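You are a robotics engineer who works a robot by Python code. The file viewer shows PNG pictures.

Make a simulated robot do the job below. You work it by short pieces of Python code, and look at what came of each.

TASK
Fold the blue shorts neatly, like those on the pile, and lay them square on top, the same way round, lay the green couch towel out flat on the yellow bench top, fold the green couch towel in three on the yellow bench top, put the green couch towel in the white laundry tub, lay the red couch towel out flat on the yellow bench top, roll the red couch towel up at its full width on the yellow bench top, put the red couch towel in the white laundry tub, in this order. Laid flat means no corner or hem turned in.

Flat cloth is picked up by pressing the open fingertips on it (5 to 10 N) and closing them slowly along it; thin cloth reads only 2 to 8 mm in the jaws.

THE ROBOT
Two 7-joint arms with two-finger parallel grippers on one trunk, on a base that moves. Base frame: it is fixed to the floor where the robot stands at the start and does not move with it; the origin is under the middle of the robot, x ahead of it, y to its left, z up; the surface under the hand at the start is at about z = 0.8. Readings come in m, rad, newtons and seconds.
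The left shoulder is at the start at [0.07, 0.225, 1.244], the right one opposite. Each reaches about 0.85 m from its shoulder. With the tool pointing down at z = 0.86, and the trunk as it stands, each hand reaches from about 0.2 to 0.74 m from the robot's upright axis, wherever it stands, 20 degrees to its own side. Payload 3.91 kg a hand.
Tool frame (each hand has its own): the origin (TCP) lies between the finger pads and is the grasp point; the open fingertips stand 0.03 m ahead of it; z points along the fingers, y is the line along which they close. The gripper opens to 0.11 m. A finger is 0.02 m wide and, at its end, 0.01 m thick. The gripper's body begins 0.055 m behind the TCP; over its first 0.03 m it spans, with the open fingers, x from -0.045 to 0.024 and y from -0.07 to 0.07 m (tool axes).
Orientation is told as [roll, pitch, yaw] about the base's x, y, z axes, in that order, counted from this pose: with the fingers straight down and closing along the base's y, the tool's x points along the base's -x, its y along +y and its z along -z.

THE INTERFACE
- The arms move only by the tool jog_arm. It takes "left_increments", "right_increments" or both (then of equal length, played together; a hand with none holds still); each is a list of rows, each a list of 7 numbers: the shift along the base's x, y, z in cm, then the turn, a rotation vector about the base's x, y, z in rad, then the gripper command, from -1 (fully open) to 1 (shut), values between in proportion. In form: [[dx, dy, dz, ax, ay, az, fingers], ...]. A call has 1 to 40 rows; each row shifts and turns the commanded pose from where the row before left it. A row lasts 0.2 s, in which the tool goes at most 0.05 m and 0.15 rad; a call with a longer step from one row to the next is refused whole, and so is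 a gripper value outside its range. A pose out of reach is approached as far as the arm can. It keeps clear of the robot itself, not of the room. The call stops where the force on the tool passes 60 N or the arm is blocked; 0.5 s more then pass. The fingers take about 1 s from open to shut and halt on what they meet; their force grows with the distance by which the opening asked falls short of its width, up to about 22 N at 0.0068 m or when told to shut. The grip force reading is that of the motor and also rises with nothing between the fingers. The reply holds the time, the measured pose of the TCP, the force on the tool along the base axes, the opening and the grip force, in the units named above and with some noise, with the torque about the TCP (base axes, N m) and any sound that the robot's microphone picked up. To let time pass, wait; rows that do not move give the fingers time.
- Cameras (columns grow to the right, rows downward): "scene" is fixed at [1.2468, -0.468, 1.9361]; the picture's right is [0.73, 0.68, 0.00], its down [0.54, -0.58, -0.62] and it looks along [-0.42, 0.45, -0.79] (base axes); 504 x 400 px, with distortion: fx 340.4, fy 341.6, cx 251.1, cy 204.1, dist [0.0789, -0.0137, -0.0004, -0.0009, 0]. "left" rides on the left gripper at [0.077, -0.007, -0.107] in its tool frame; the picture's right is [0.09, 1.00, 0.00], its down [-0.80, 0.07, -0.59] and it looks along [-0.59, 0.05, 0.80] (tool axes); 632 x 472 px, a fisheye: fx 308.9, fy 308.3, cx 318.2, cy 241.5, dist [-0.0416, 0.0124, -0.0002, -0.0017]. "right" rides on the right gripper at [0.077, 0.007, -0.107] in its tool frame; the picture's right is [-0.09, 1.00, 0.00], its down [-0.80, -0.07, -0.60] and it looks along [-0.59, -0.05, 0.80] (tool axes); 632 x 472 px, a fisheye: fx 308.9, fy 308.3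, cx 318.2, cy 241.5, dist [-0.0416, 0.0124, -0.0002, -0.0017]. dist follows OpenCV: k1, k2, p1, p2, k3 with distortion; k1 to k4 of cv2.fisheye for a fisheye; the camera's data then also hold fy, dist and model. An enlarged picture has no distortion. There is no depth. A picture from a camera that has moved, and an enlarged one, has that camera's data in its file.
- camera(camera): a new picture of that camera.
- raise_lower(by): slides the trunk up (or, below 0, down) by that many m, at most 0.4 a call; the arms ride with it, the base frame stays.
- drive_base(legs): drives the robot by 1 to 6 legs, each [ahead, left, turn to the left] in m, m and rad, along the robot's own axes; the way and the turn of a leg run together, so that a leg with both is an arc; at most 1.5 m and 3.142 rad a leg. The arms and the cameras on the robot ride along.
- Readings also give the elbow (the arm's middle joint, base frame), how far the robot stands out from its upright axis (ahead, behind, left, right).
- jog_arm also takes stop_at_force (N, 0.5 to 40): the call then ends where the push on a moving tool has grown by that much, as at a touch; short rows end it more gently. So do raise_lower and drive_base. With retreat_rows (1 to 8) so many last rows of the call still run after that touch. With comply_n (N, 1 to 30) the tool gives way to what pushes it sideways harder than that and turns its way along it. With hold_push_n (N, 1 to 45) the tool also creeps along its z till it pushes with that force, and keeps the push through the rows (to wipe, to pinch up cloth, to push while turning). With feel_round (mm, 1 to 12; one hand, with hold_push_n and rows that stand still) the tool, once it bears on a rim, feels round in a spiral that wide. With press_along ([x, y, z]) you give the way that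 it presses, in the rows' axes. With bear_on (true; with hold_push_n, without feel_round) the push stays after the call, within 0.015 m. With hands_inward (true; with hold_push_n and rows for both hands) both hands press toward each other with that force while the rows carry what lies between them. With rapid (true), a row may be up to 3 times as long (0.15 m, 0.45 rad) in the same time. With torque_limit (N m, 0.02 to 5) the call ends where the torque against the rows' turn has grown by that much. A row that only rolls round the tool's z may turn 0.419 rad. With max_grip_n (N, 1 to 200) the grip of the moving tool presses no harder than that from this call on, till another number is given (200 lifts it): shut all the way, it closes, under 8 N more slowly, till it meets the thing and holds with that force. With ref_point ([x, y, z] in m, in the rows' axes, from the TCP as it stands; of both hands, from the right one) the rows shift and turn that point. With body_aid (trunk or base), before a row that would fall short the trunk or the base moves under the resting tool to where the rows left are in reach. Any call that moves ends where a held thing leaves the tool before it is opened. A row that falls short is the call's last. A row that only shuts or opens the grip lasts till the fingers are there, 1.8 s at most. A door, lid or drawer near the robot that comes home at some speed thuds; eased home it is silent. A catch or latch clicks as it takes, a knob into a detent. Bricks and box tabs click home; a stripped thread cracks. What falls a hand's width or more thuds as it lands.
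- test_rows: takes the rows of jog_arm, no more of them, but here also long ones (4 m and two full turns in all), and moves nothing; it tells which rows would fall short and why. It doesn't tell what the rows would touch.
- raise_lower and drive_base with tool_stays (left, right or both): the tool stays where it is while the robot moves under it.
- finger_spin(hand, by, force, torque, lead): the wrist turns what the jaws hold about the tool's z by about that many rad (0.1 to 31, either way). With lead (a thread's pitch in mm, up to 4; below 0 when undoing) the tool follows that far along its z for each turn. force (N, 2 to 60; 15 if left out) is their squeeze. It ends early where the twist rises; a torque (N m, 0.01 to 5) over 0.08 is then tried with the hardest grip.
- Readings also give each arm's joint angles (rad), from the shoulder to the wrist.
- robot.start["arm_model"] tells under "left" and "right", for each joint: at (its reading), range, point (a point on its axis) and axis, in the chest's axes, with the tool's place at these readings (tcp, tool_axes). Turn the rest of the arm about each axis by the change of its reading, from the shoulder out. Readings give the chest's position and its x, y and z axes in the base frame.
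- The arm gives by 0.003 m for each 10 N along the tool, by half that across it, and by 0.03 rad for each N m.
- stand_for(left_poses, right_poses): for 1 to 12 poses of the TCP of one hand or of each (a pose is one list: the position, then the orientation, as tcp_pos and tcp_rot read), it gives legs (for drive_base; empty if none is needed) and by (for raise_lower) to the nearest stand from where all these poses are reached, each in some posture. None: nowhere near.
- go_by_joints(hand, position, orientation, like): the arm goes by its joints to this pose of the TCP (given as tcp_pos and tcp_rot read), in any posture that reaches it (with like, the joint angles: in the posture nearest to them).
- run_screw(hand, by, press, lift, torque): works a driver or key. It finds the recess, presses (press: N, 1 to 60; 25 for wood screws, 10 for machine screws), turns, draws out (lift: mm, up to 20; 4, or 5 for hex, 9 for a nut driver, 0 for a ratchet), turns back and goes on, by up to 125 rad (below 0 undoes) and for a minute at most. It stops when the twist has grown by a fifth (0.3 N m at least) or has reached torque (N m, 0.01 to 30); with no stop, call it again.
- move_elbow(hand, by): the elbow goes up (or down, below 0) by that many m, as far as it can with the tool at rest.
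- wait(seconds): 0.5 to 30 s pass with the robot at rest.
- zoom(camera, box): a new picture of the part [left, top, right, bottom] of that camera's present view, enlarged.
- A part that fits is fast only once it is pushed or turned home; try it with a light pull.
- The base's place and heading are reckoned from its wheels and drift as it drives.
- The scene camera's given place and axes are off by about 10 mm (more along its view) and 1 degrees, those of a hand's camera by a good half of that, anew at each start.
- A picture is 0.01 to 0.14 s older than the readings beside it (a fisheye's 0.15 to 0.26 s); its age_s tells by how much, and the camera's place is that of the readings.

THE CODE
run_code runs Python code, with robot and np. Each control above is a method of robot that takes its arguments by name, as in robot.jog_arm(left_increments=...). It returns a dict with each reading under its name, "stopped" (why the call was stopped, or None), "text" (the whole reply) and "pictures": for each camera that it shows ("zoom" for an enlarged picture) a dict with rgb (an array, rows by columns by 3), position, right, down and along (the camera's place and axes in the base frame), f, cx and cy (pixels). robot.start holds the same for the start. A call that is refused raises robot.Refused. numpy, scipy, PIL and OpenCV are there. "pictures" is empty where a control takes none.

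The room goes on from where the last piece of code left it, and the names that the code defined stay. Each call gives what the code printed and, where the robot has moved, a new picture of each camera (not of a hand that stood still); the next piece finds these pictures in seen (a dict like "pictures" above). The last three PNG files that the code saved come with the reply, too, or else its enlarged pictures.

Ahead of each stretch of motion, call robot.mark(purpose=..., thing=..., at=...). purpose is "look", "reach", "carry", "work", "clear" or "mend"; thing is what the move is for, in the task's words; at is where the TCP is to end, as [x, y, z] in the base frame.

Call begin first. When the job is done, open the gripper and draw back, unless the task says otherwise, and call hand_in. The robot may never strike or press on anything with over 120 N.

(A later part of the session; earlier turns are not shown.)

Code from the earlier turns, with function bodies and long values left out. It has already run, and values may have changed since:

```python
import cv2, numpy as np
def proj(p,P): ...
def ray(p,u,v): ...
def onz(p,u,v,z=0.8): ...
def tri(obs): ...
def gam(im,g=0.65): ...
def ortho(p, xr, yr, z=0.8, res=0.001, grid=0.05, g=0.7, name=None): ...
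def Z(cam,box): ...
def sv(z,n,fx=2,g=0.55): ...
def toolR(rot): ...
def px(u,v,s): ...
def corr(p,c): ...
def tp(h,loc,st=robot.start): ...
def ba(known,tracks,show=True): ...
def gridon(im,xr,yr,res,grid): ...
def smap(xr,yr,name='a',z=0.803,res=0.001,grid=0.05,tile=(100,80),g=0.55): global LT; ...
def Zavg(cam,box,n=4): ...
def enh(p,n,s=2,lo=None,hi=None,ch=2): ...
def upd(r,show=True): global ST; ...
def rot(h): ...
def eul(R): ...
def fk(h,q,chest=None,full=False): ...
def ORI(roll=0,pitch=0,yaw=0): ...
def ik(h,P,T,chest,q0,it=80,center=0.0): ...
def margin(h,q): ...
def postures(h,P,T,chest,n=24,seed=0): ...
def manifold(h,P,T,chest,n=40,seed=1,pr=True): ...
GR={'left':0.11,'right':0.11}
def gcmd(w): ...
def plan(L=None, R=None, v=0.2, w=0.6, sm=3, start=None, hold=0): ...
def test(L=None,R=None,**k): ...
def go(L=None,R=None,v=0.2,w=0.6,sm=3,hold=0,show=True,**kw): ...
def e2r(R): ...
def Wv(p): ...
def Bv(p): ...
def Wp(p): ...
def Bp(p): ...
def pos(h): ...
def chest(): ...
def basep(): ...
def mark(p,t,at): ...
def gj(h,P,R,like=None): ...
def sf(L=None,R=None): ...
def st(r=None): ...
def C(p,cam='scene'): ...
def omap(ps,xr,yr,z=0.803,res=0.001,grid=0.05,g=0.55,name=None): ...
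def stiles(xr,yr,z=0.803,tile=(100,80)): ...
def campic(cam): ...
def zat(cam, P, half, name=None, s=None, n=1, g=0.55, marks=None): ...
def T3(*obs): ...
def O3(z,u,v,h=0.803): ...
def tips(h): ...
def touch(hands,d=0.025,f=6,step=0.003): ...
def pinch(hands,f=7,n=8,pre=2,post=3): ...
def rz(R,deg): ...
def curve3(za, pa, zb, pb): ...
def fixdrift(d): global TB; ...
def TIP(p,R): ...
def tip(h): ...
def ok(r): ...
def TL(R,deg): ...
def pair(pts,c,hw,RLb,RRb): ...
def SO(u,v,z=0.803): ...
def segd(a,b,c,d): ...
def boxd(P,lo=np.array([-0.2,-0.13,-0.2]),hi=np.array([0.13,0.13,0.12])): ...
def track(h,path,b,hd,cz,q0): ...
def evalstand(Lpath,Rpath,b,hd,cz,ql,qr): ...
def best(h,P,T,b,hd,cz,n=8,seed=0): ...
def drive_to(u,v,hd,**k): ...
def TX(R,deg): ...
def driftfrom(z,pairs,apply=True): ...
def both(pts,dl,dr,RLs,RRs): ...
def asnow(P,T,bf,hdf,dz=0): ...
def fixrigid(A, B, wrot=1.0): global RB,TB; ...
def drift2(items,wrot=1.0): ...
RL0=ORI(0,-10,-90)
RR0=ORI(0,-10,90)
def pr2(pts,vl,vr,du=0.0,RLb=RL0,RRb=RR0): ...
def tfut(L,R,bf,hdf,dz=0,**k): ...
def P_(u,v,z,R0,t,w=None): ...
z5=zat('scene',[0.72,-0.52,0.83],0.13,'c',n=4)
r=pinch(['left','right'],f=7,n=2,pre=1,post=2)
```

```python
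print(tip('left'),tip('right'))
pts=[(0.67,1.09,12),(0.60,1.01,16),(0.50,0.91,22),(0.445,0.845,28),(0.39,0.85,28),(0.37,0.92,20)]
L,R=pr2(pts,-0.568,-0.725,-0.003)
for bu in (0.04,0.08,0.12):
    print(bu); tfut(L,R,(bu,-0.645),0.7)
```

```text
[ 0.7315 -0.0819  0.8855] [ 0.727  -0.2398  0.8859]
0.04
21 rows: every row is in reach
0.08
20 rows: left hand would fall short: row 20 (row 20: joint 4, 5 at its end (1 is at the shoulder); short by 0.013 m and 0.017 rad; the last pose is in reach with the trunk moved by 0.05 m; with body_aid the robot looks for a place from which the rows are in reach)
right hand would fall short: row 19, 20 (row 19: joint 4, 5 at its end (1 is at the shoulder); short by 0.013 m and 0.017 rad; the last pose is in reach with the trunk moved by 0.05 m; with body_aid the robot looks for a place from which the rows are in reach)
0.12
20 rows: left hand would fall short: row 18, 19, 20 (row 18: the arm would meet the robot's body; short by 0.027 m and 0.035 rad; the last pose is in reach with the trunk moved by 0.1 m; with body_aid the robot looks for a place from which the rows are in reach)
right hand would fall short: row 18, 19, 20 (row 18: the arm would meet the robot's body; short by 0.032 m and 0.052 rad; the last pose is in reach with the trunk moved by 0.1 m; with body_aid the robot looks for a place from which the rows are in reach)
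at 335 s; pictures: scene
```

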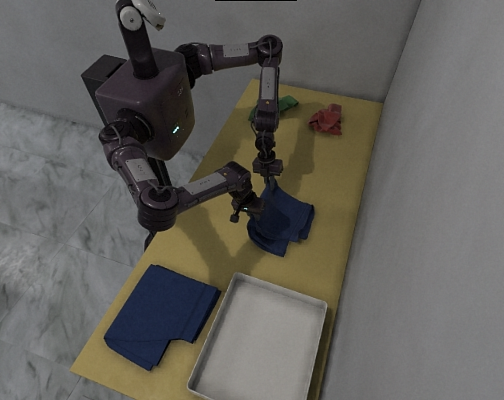

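```python
mark('carry','blue shorts',[0.80,-0.08,1.16])
L,R=pr2([(0.765,0.95,12),(0.80,1.03,14),(0.81,1.13,18)],-0.082,-0.241,-0.004)
r=test(L,R)
if ok(r): go(L,R,v=0.15)
z1=zat('left',tip('left')-[0,0,0.1],0.14,'a'); z2=zat('right',[0.76,-0.42,0.85],0.22,'b'); z3=zat('scene',[0.8,-0.16,1.02],0.2,'c',n=2)
```

```text
9 rows: every row is in reach
t 337.5 stopped None base [ 0.2687 -0.1342] 0.7 chest z 1.2559
  l [ 0.8013 -0.0775  1.1584] [ 18.4  -9.3 -93.1] w 0.0088 gf 19.2 F [ 0.6  0.4 -2.6] q [ 2.14  0.48 -1.81  1.74 -1.25  0.26  1.26] el [0.57 0.22 1.4 ]
  r [ 0.797  -0.2462  1.1587] [-18.1  -9.5  93. ] w 0.0117 gf 16.5 F [-0.5  0.6 -2.1] q [ 2.19  0.68 -1.86  1.84 -1.26  0.27  1.19] el [ 0.55 -0.53  1.39]
  > left joints allow a turn about the tool's z of: [4.538, -1.745]
  > right joints allow a turn about the tool's z of: [1.745, -4.363]
  miss {'left': [0.5, -0.8, 0.3], 'right': [0.2, -0.0, 0.6]}
at 339 s; pictures: scene, right, left, a.png, b.png, c.png
```

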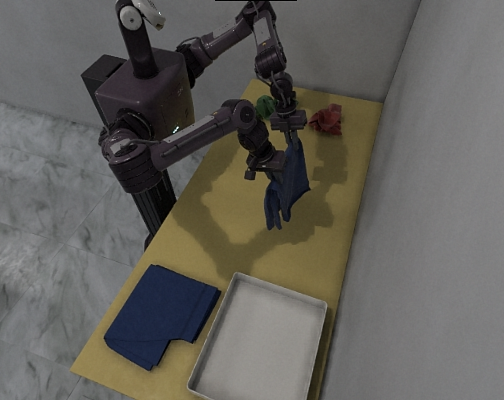

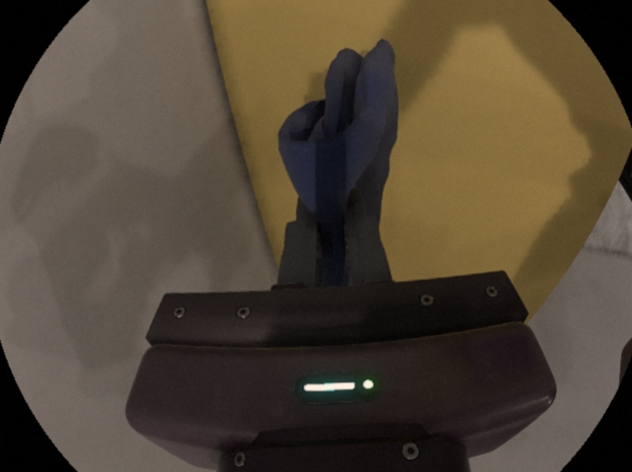

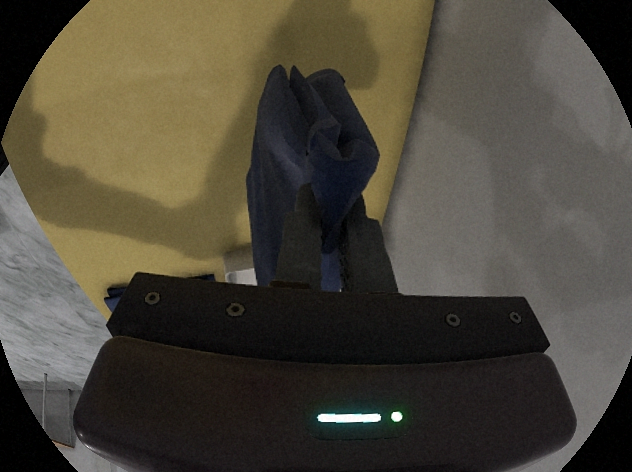

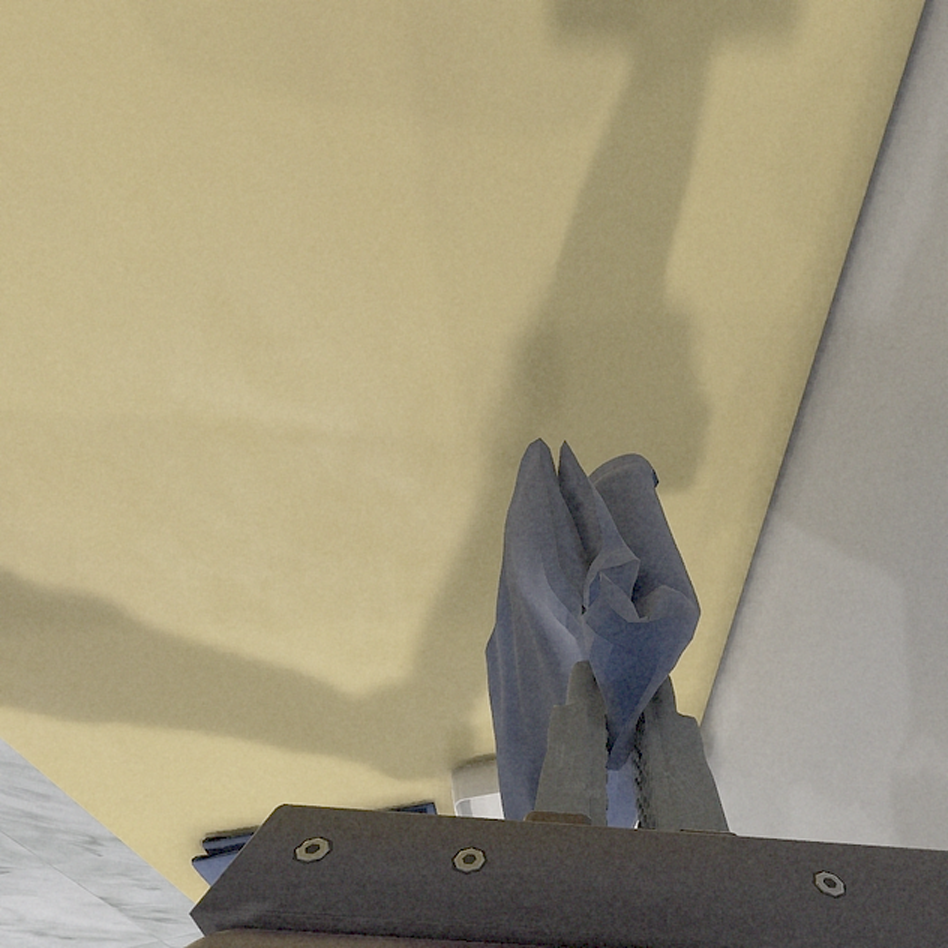

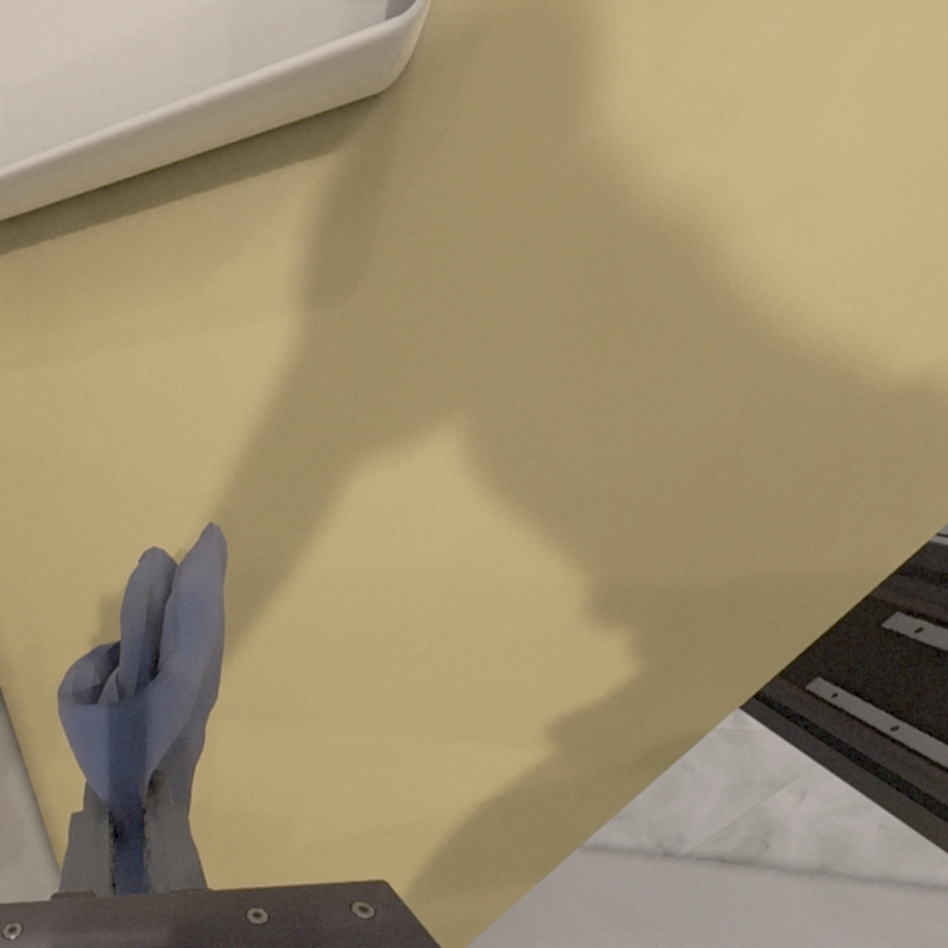

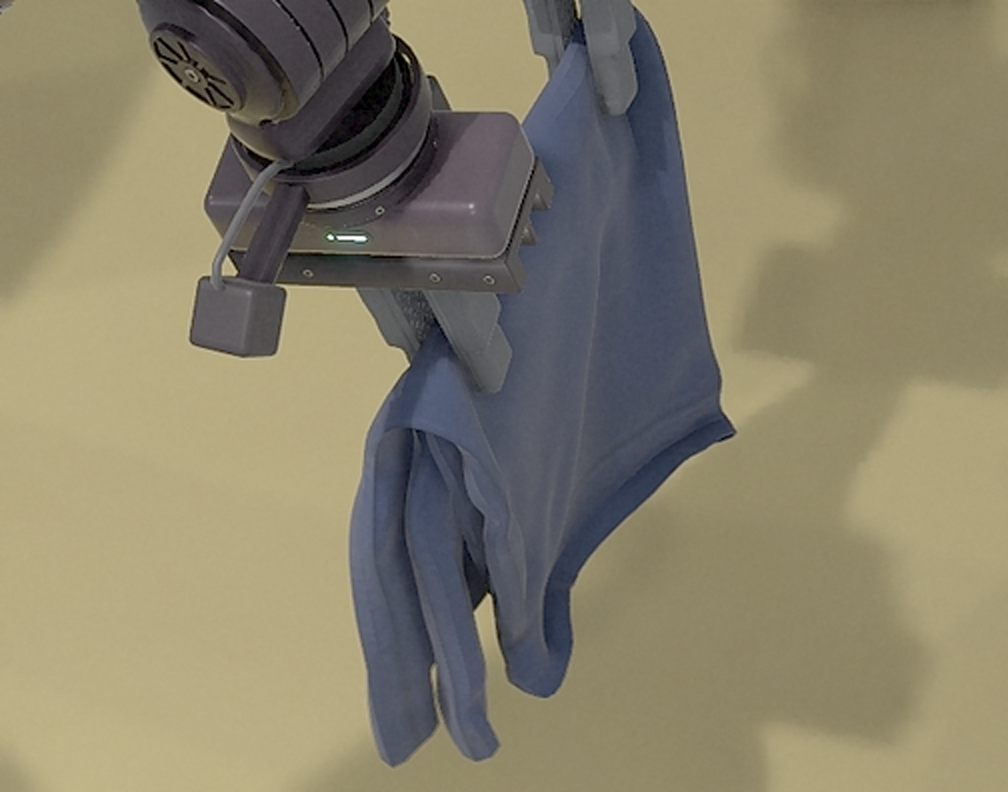

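```python
for h in (0.83,0.85,0.87,0.89): print(h,O3(z2,340,42,h).round(3),O3(z2,100,135,h).round(3),O3(z5,800,231,h).round(3),O3(z5,490,440,h).round(3))
print(O3(z2,380,92).round(3),O3(z2,100,188).round(3))
T3((z2,214,524),(z3,392,767)); T3((z1,657,487),(z3,735,433))
pileref=smap((0.35,0.75),(-0.88,-0.45),'pile0',z=0.824,res=0.0005); pileT=LT
mark('carry','blue shorts',[0.58,-0.565,1.16])
drive_to(0.05,-0.622,1.2)
z3=zat('scene',[0.58,-0.65,1.0],0.25,'c',n=2,marks=tips('left')+tips('right'))
```

```text
0.83 [ 0.767 -0.463  0.83 ] [ 0.888 -0.46   0.83 ] [ 0.779 -0.445  0.83 ] [ 0.721 -0.531  0.83 ]
0.85 [ 0.767 -0.457  0.85 ] [ 0.882 -0.455  0.85 ] [ 0.783 -0.453  0.85 ] [ 0.725 -0.538  0.85 ]
0.87 [ 0.767 -0.452  0.87 ] [ 0.877 -0.45   0.87 ] [ 0.786 -0.462  0.87 ] [ 0.73  -0.545  0.87 ]
0.89 [ 0.767 -0.446  0.89 ] [ 0.871 -0.445  0.89 ] [ 0.79  -0.471  0.89 ] [ 0.734 -0.553  0.89 ]
[ 0.743 -0.453  0.803] [ 0.898 -0.451  0.803]
[ 0.798  -0.2989  0.9251] miss mm [1.8 1.8]
[ 0.8954 -0.0833  0.946 ] miss mm [3.9 3.9]
t 343.4 stopped None base [ 0.0476 -0.623 ] 1.6 chest z 1.2559
  l [ 0.5809 -0.5579  1.157 ] [ 18.3  -9.4 -92.1] w 0.0088 gf 19.2 F [-0.7 -1.6 -1.5] q [ 2.14  0.48 -1.81  1.74 -1.25  0.26  1.26] el [ 0.34 -0.27  1.4 ]
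  r [ 0.5795 -0.7272  1.1579] [-18.3  -9.4  94. ] w 0.0117 gf 16.0 F [-1.   0.3 -0.7] q [ 2.19  0.69 -1.86  1.84 -1.26  0.26  1.19] el [ 0.33 -1.02  1.39]
at 344 s; pictures: scene, right, left, pile0.png, c.png
```

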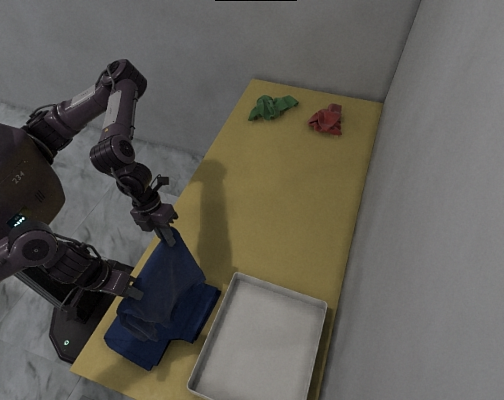

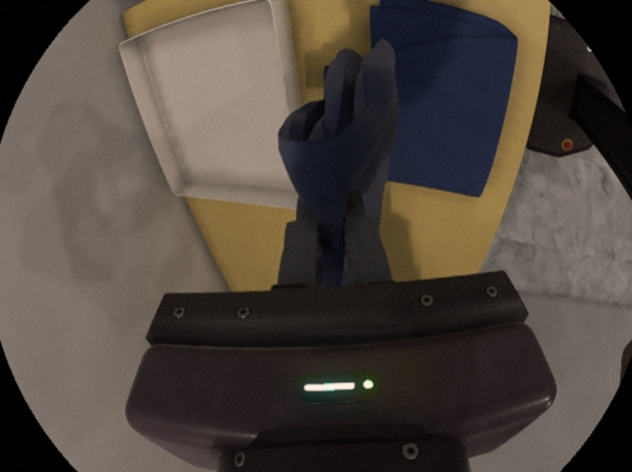

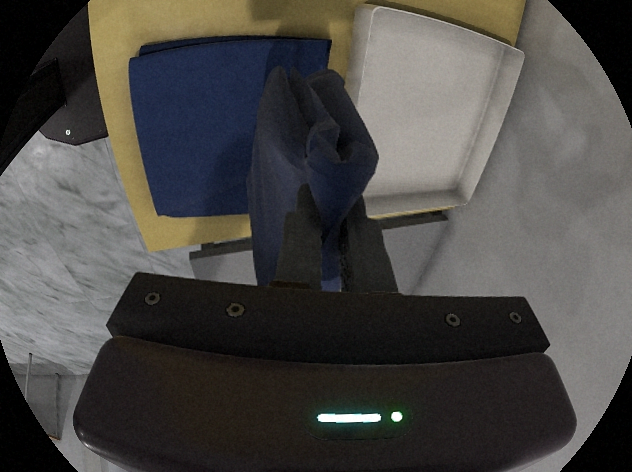

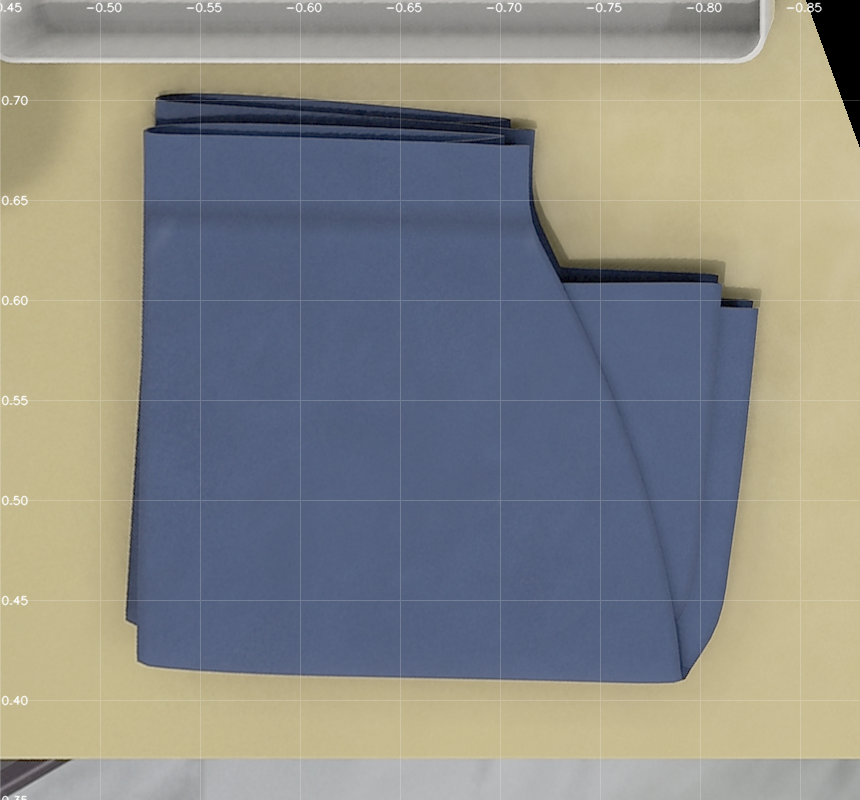

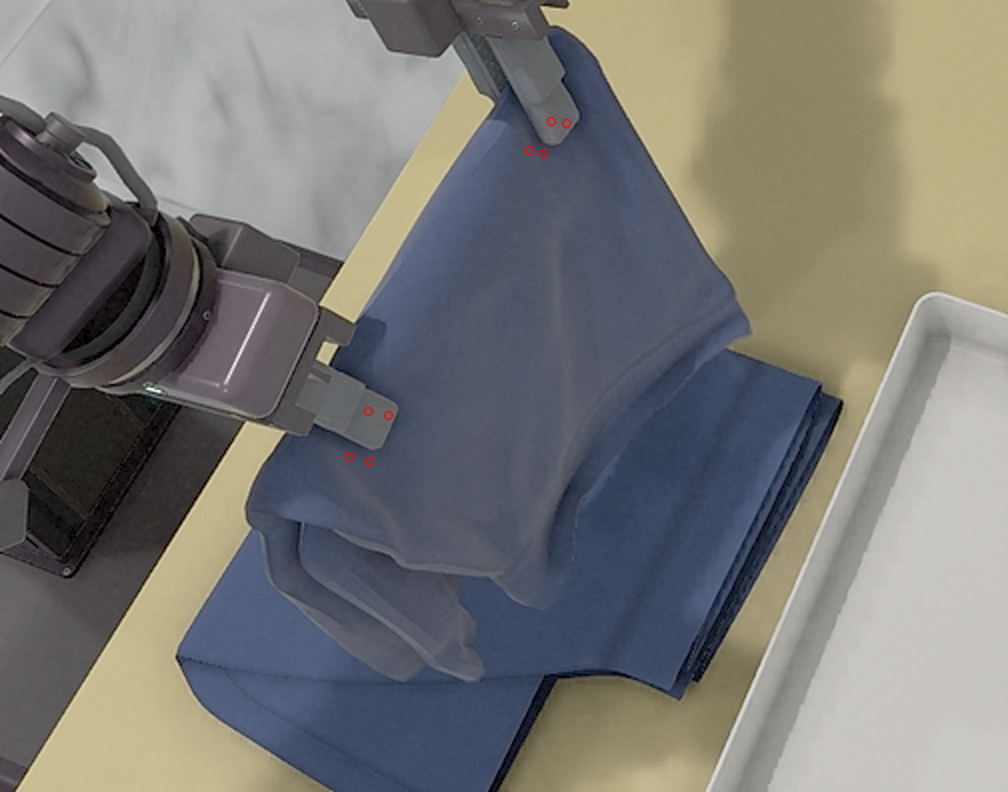

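```python
z1=zat('left',[0.55,-0.62,0.824],0.2,'a',marks=[[0.417,-0.52,.824],[0.41,-0.792,.824],[0.686,-0.523,.824],[0.609,-0.811,.818],[0.678,-0.715,.824]])
z2=zat('right',[0.55,-0.70,0.824],0.2,'b',marks=[[0.417,-0.52,.824],[0.41,-0.792,.824],[0.686,-0.523,.824],[0.609,-0.811,.818],[0.678,-0.715,.824]])
z3=zat('scene',[0.55,-0.68,0.9],0.25,'c',n=3,marks=[[0.417,-0.52,.824],[0.41,-0.792,.824],[0.686,-0.523,.824],[0.609,-0.811,.818],[0.678,-0.715,.824]])
```

```text
at 345 s; pictures: a.png, b.png, c.png
```

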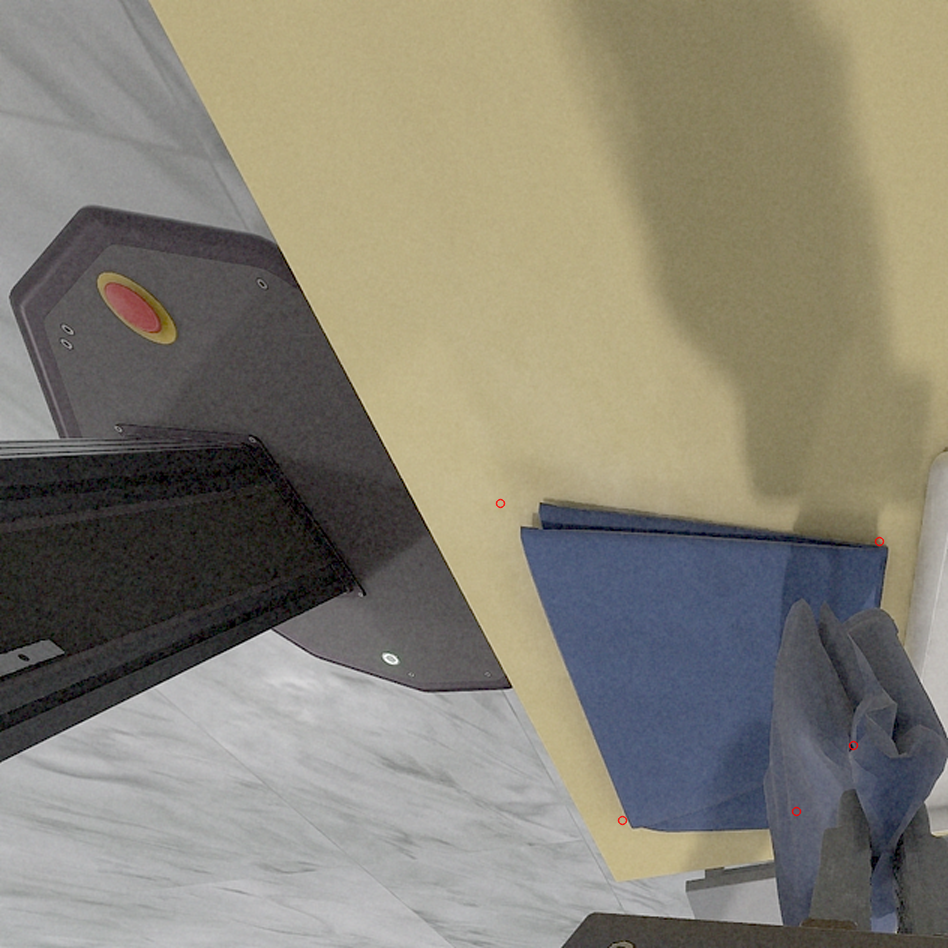

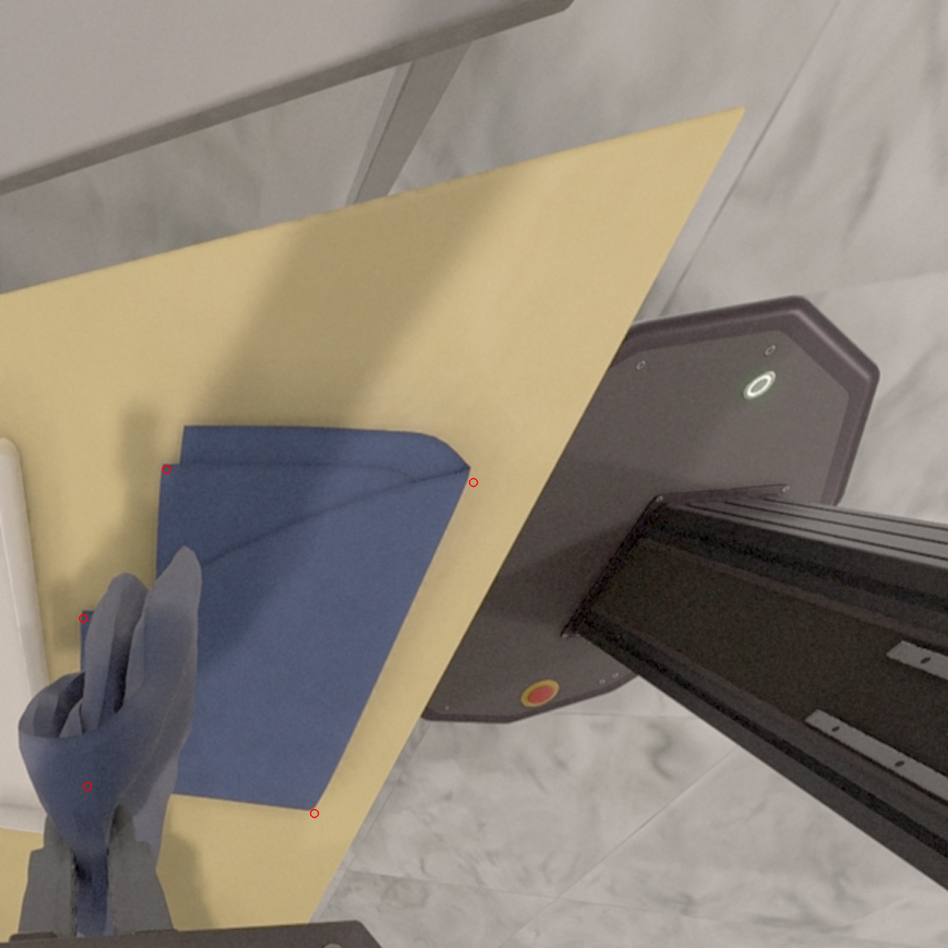

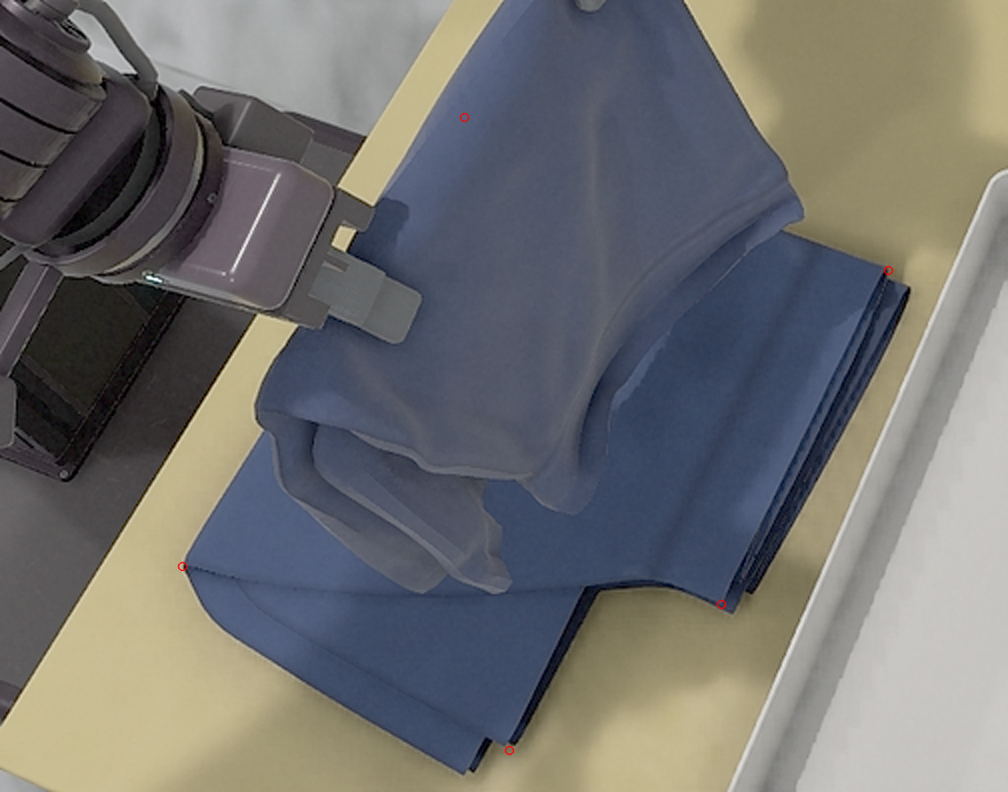

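```python
a1=T3((z1,521,528),(z2,310,810)); a2=T3((z1,631,826),(z2,470,468))
A=[a1,a2,O3(z1,882,547,.824),O3(z2,163,465,.818),O3(z1,521,528,.824),O3(z2,470,468,.822)]
B=[np.array([0.4185,-0.521,a1[2]]),O3(z3,186,566,a2[2]),O3(z3,885,273,.824),O3(z3,511,744,.818),np.array([0.4185,-0.521,.824]),O3(z3,186,566,.822)]
print(np.round(np.array(B)-np.array(A),4)); print(np.round(B,4))
```

```text
[ 0.4259 -0.5308  0.8338] miss mm [0.4 0.4]
[ 0.4166 -0.799   0.8274] miss mm [0.5 0.5]
[[-0.0074  0.0098  0.    ]
 [-0.0028  0.0074  0.    ]
 [-0.0041  0.0019 -0.    ]
 [-0.0028  0.0053  0.    ]
 [-0.0051  0.0113  0.    ]
 [-0.0033  0.0076  0.    ]]
[[ 0.4185 -0.521   0.8338]
 [ 0.4138 -0.7917  0.8274]
 [ 0.6852 -0.5252  0.824 ]
 [ 0.6086 -0.8082  0.818 ]
 [ 0.4185 -0.521   0.824 ]
 [ 0.4111 -0.791   0.822 ]]
at 345 s; pictures: none, as the robot has not moved
```

```python
fixrigid(A,B,0.5)
mark('carry','blue shorts',[0.50,-0.556,0.945])
L,R=pr2([(0.645,1.11,18),(0.668,1.062,20),(0.637,1.025,22),(0.58,0.975,24),(0.53,0.93,26)],-0.562,-0.721,-0.004)
r=test(L,R)
if ok(r): go(L,R,v=[0.15,0.12,0.1,0.1,0.1])
PM=[[0.4185,-0.521,.83],[0.4138,-0.7917,.827],[0.6852,-0.5252,.824],[0.6086,-0.8082,.818],[0.678,-0.715,.824]]
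z1=zat('left',[0.6,-0.56,0.84],0.12,'a',marks=PM); z2=zat('right',[0.58,-0.76,0.84],0.12,'b',marks=PM); z3=zat('scene',[0.56,-0.66,0.86],0.22,'c',n=3,marks=PM)
```

```text
turn deg -0.10691238265639084 shift [-0.0043  0.0072]
10 rows: every row is in reach
t 349.3 stopped None base [ 0.0433 -0.6151] 1.5 chest z 1.2565
  l [ 0.5152 -0.5583  0.9569] [ 26.4  -8.9 -94.4] w 0.0088 gf 18.5 F [ 2.1 -1.2  0. ] q [ 1.8   0.52 -2.03  2.04 -0.93 -0.4   1.36] el [ 0.37 -0.25  1.31]
  r [ 0.5118 -0.7282  0.9566] [-26.2  -9.2  94.2] w 0.0114 gf 15.8 F [-0.7  1.3  0. ] q [ 1.83  0.8  -2.09  2.16 -0.89 -0.42  1.23] el [ 0.34 -1.04  1.3 ]
  > left joints allow a turn about the tool's z of: [4.538, -1.745]
  > right joints allow a turn about the tool's z of: [1.92, -4.363]
  miss {'left': [-1.9, -1.5, 0.3], 'right': [-1.3, -2.0, 0.0]}
at 349 s; pictures: scene, right, left, a.png, b.png, c.png
```

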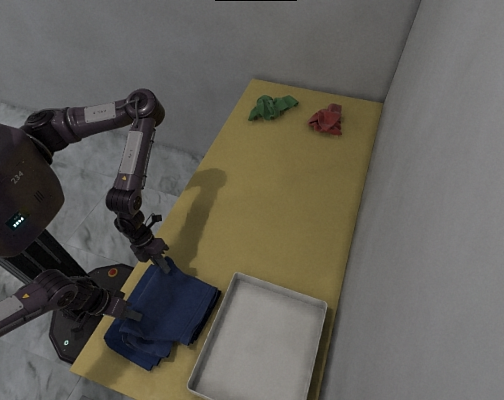

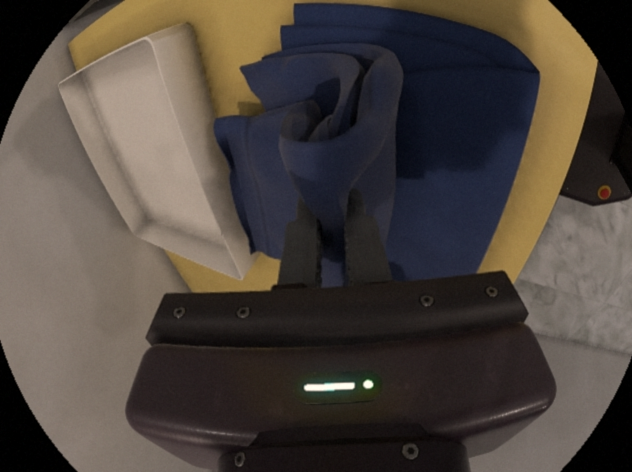

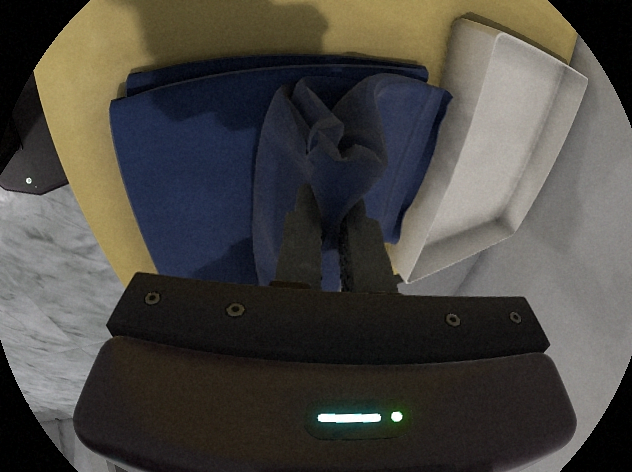

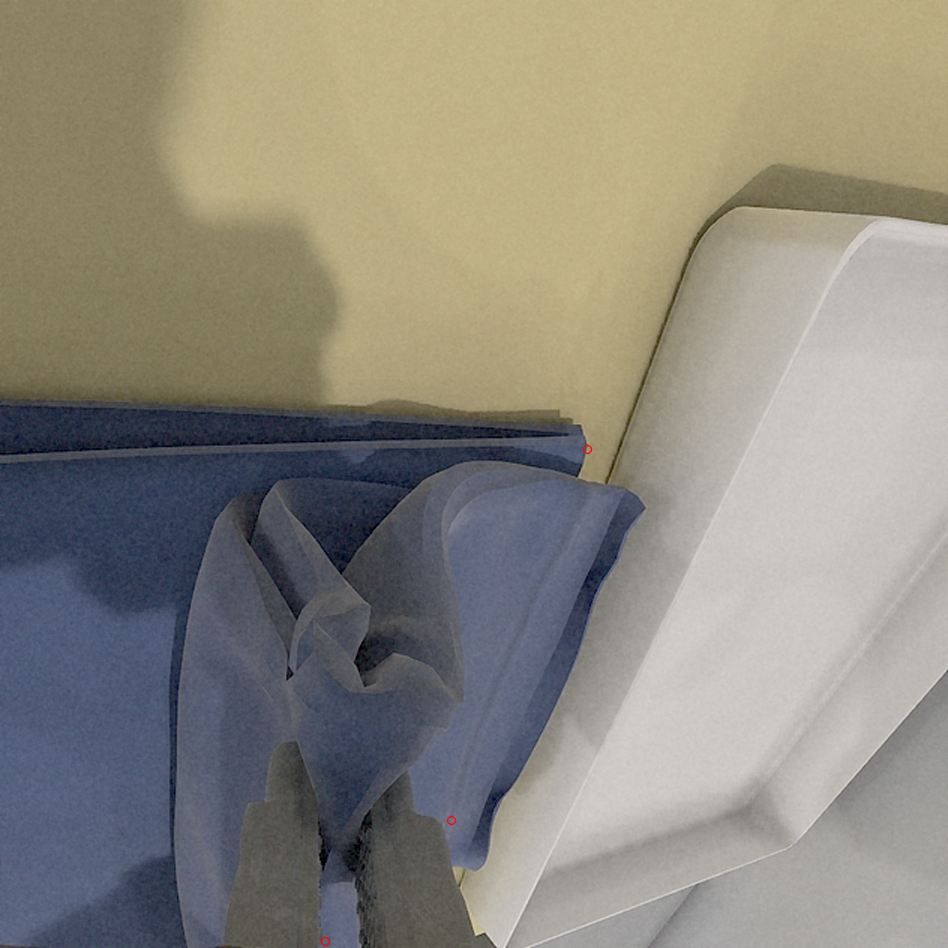

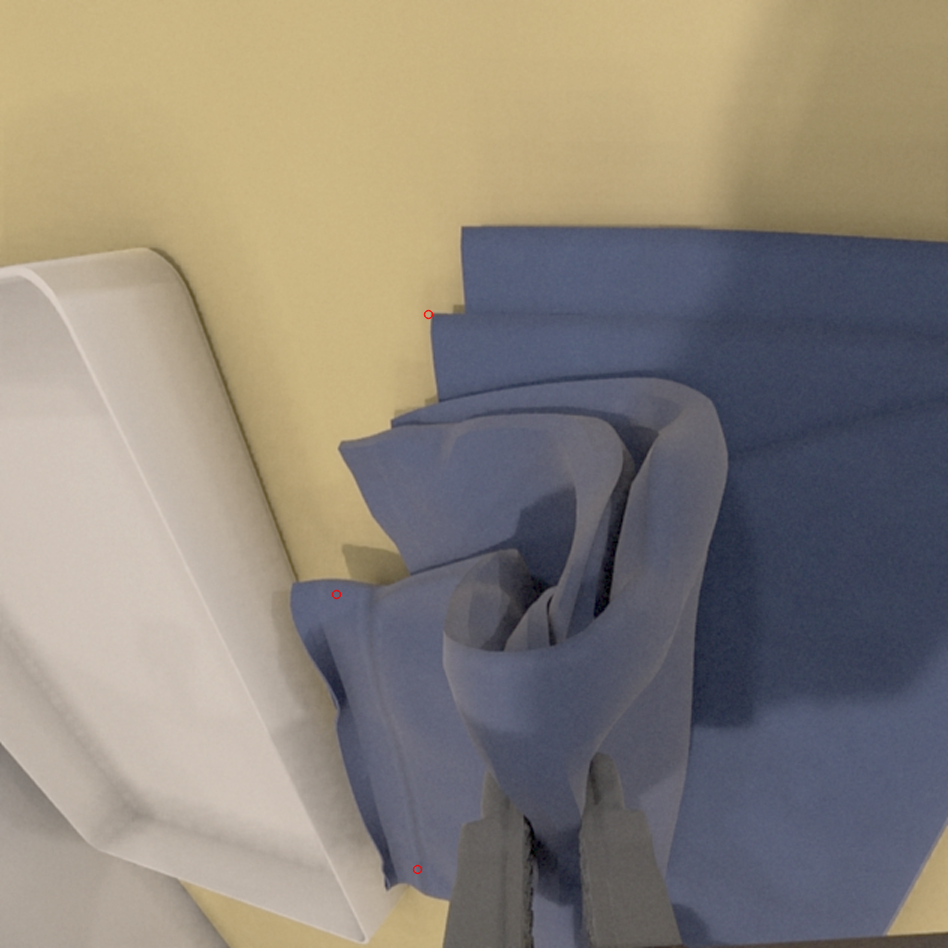

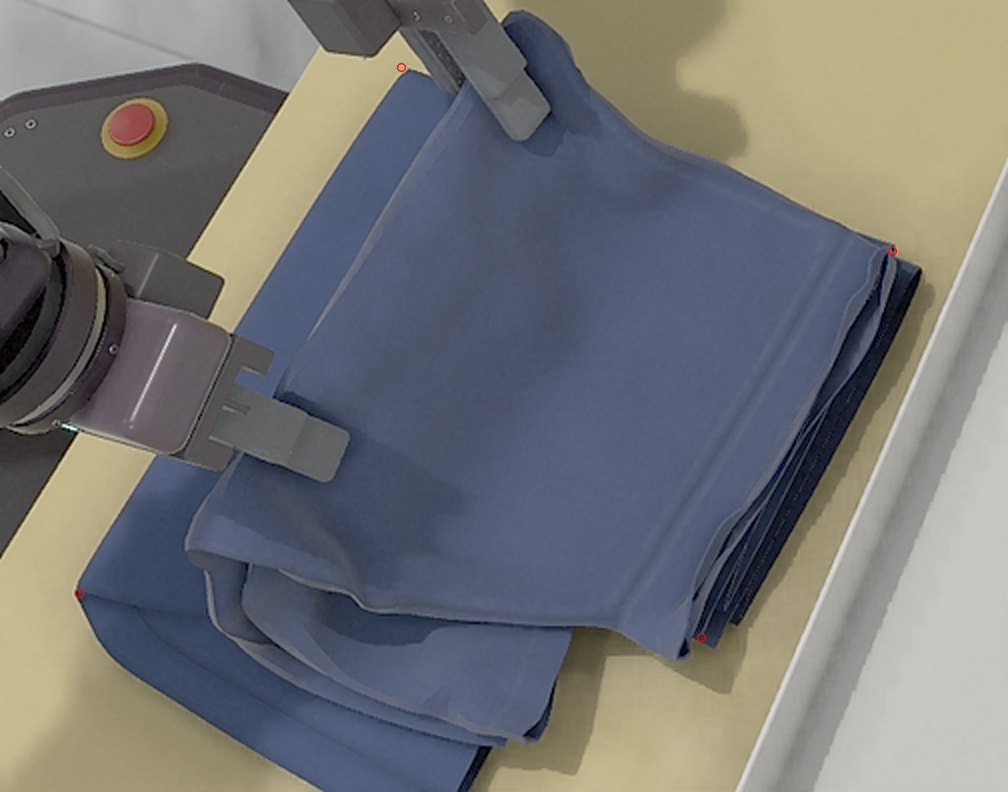

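```python
mark('carry','blue shorts',[0.44,-0.555,0.872])
L,R=pr2([(0.485,0.885,27),(0.455,0.845,28)],-0.561,-0.723,-0.004)
go(L,R,v=0.08)
smap((0.35,0.75),(-0.88,-0.45),'c',z=0.835,res=0.0005)
z1=zat('left',[0.52,-0.55,0.84],0.12,'a',marks=PM); z2=zat('right',[0.52,-0.76,0.84],0.12,'b',marks=PM)
```

```text
t 351.6 stopped None base [ 0.0434 -0.6153] 1.5 chest z 1.2554
  l [ 0.4411 -0.5568  0.873 ] [ 28.6  -8.9 -94.8] w 0.0091 gf 19.6 F [ 2.9 -2.3  3.5] q [ 1.62  0.48 -2.2   2.13 -0.76 -0.74  1.36] el [ 0.38 -0.26  1.26]
  r [ 0.4375 -0.7281  0.8734] [-29.1  -8.8  95.1] w 0.0117 gf 16.3 F [-0.8  0.6  4.7] q [ 1.55  0.83 -2.19  2.25 -0.64 -0.81  1.05] el [ 0.34 -1.05  1.24]
  > left joints allow a turn about the tool's z of: [4.712, -5.236]
  > right joints allow a turn about the tool's z of: [2.269, -4.189]
  miss {'left': [-0.1, -1.0, 1.9], 'right': [0.4, 0.1, 2.3]}
at 352 s; pictures: scene, right, left, c.png, a.png, b.png
```

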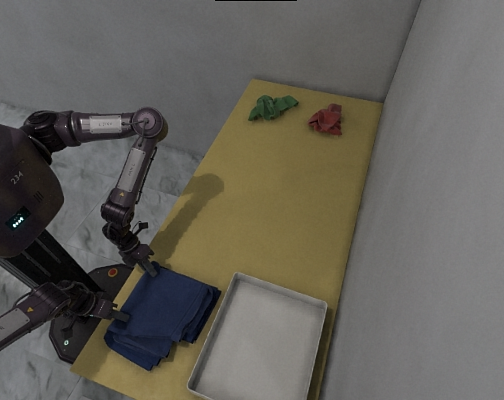

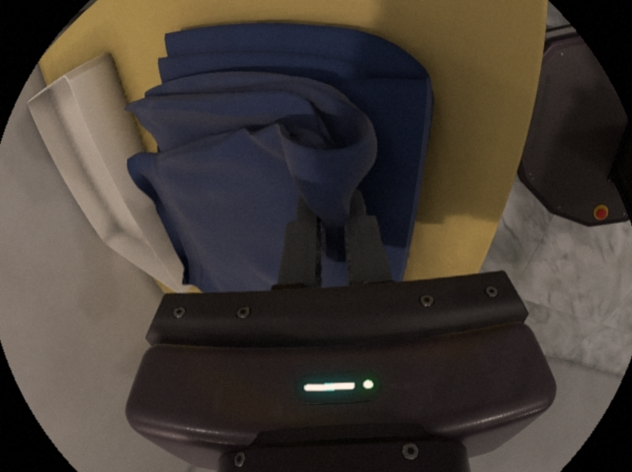

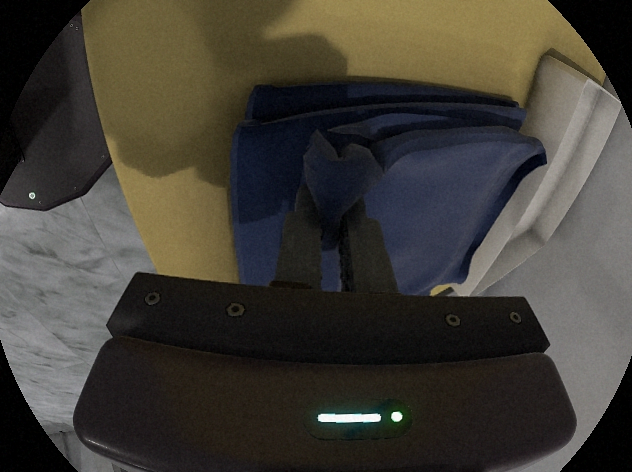

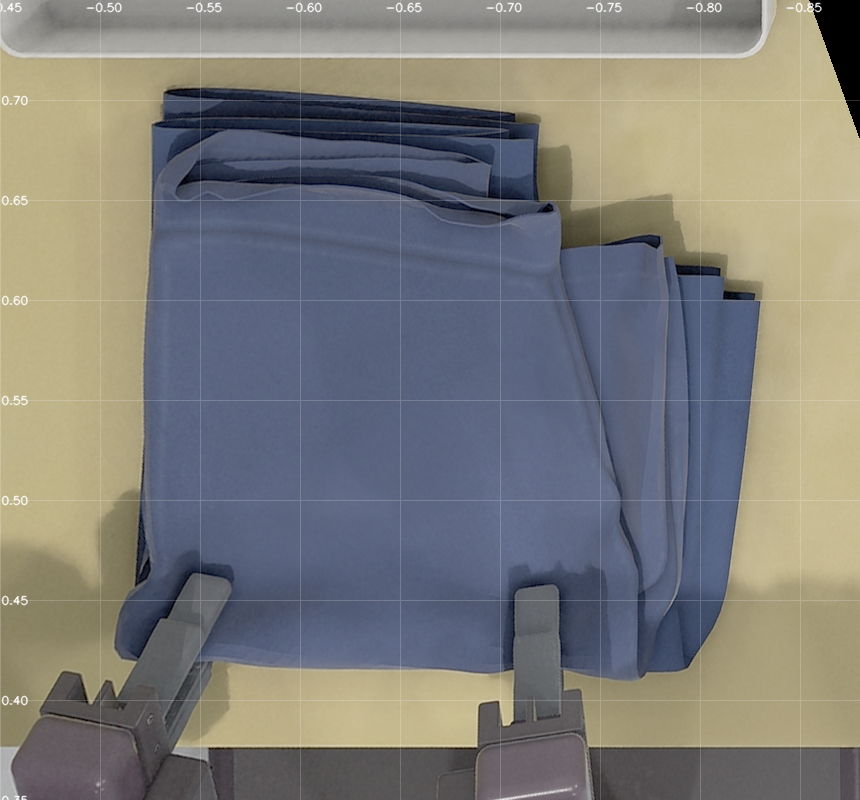

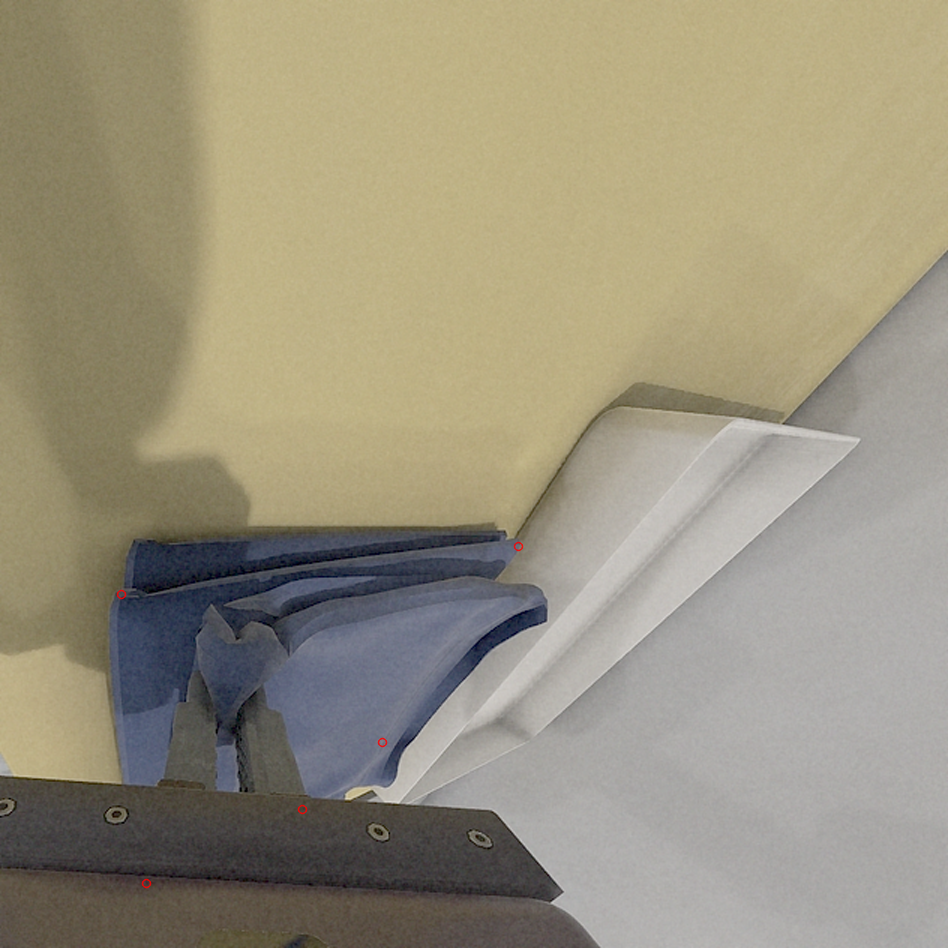

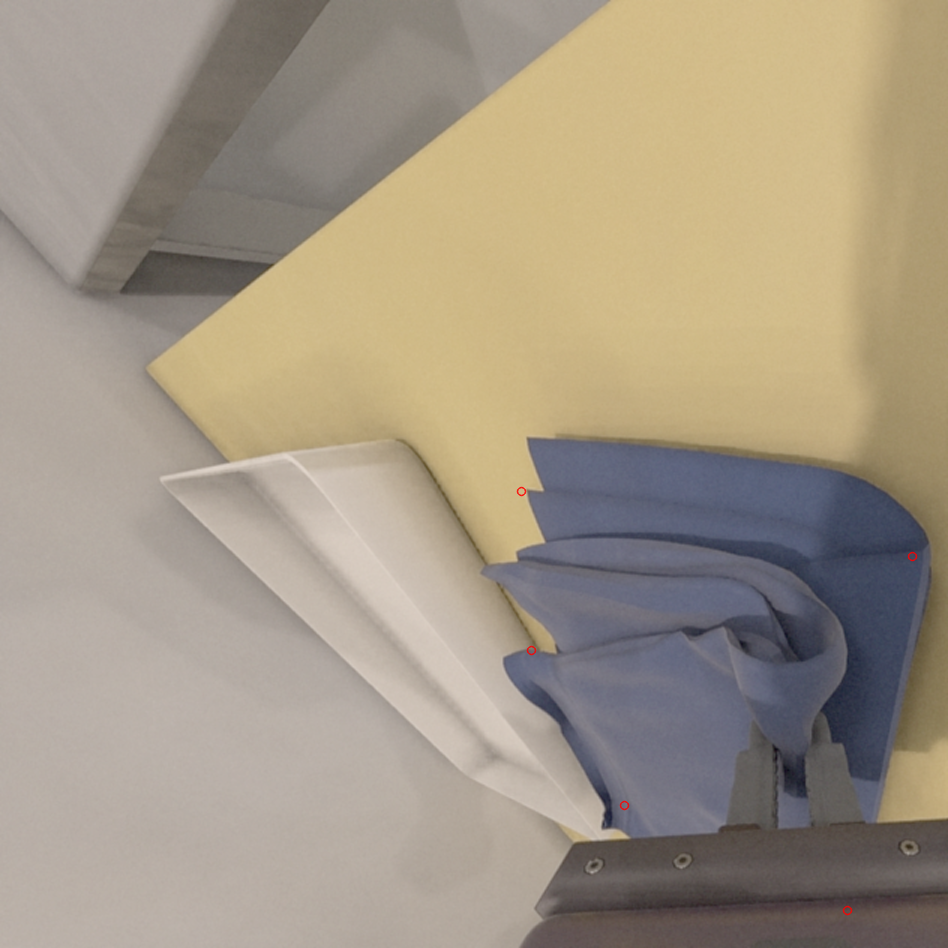

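```python
mark('clear','blue shorts',[0.40,-0.555,0.95])
L=[P_(0.452,-0.561,0.853,RL0,27,0.028),P_(0.44,-0.561,0.861,RL0,25,0.045),P_(0.41,-0.558,0.88,RL0,22,0.045),P_(0.40,-0.55,0.93,RL0,15,0.045)]
R=[P_(0.448,-0.723,0.853,RR0,27,0.03),P_(0.436,-0.723,0.861,RR0,25,0.045),P_(0.406,-0.725,0.88,RR0,22,0.045),P_(0.396,-0.73,0.93,RR0,15,0.045)]
r=test(L,R)
if ok(r): go(L,R,v=[0.02,0.04,0.08,0.15],sm=2)
smap((0.35,0.75),(-0.88,-0.45),'c',z=0.835,res=0.0005)
z1=zat('left',[0.52,-0.58,0.84],0.12,'a',marks=PM); z2=zat('right',[0.52,-0.74,0.84],0.12,'b',marks=PM)
```

```text
7 rows: every row is in reach
t 354.4 stopped None base [ 0.0433 -0.6151] 1.5 chest z 1.2555
  l [ 0.3934 -0.5437  0.9573] [ 15.   -9.5 -92.7] w 0.0452 gf 0.2 F [ 0.5 -1.8 -1.4] q [ 1.82  0.59 -2.    2.34 -1.07 -0.32  1.62] el [ 0.36 -0.23  1.31]
  r [ 0.3886 -0.7341  0.9563] [-14.8  -9.4  92.5] w 0.045 gf 0.0 F [-1.1 -0.3 -0.5] q [ 1.76  0.88 -1.97  2.45 -1.13 -0.37  1.49] el [ 0.33 -1.05  1.29]
  > left joints allow a turn about the tool's z of: [4.712, -1.396]
  > right joints allow a turn about the tool's z of: [1.571, -4.538]
  miss {'left': [1.1, 1.1, -1.2], 'right': [0.2, 1.1, -2.2]}
at 354 s; pictures: scene, right, left, c.png, a.png, b.png
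```

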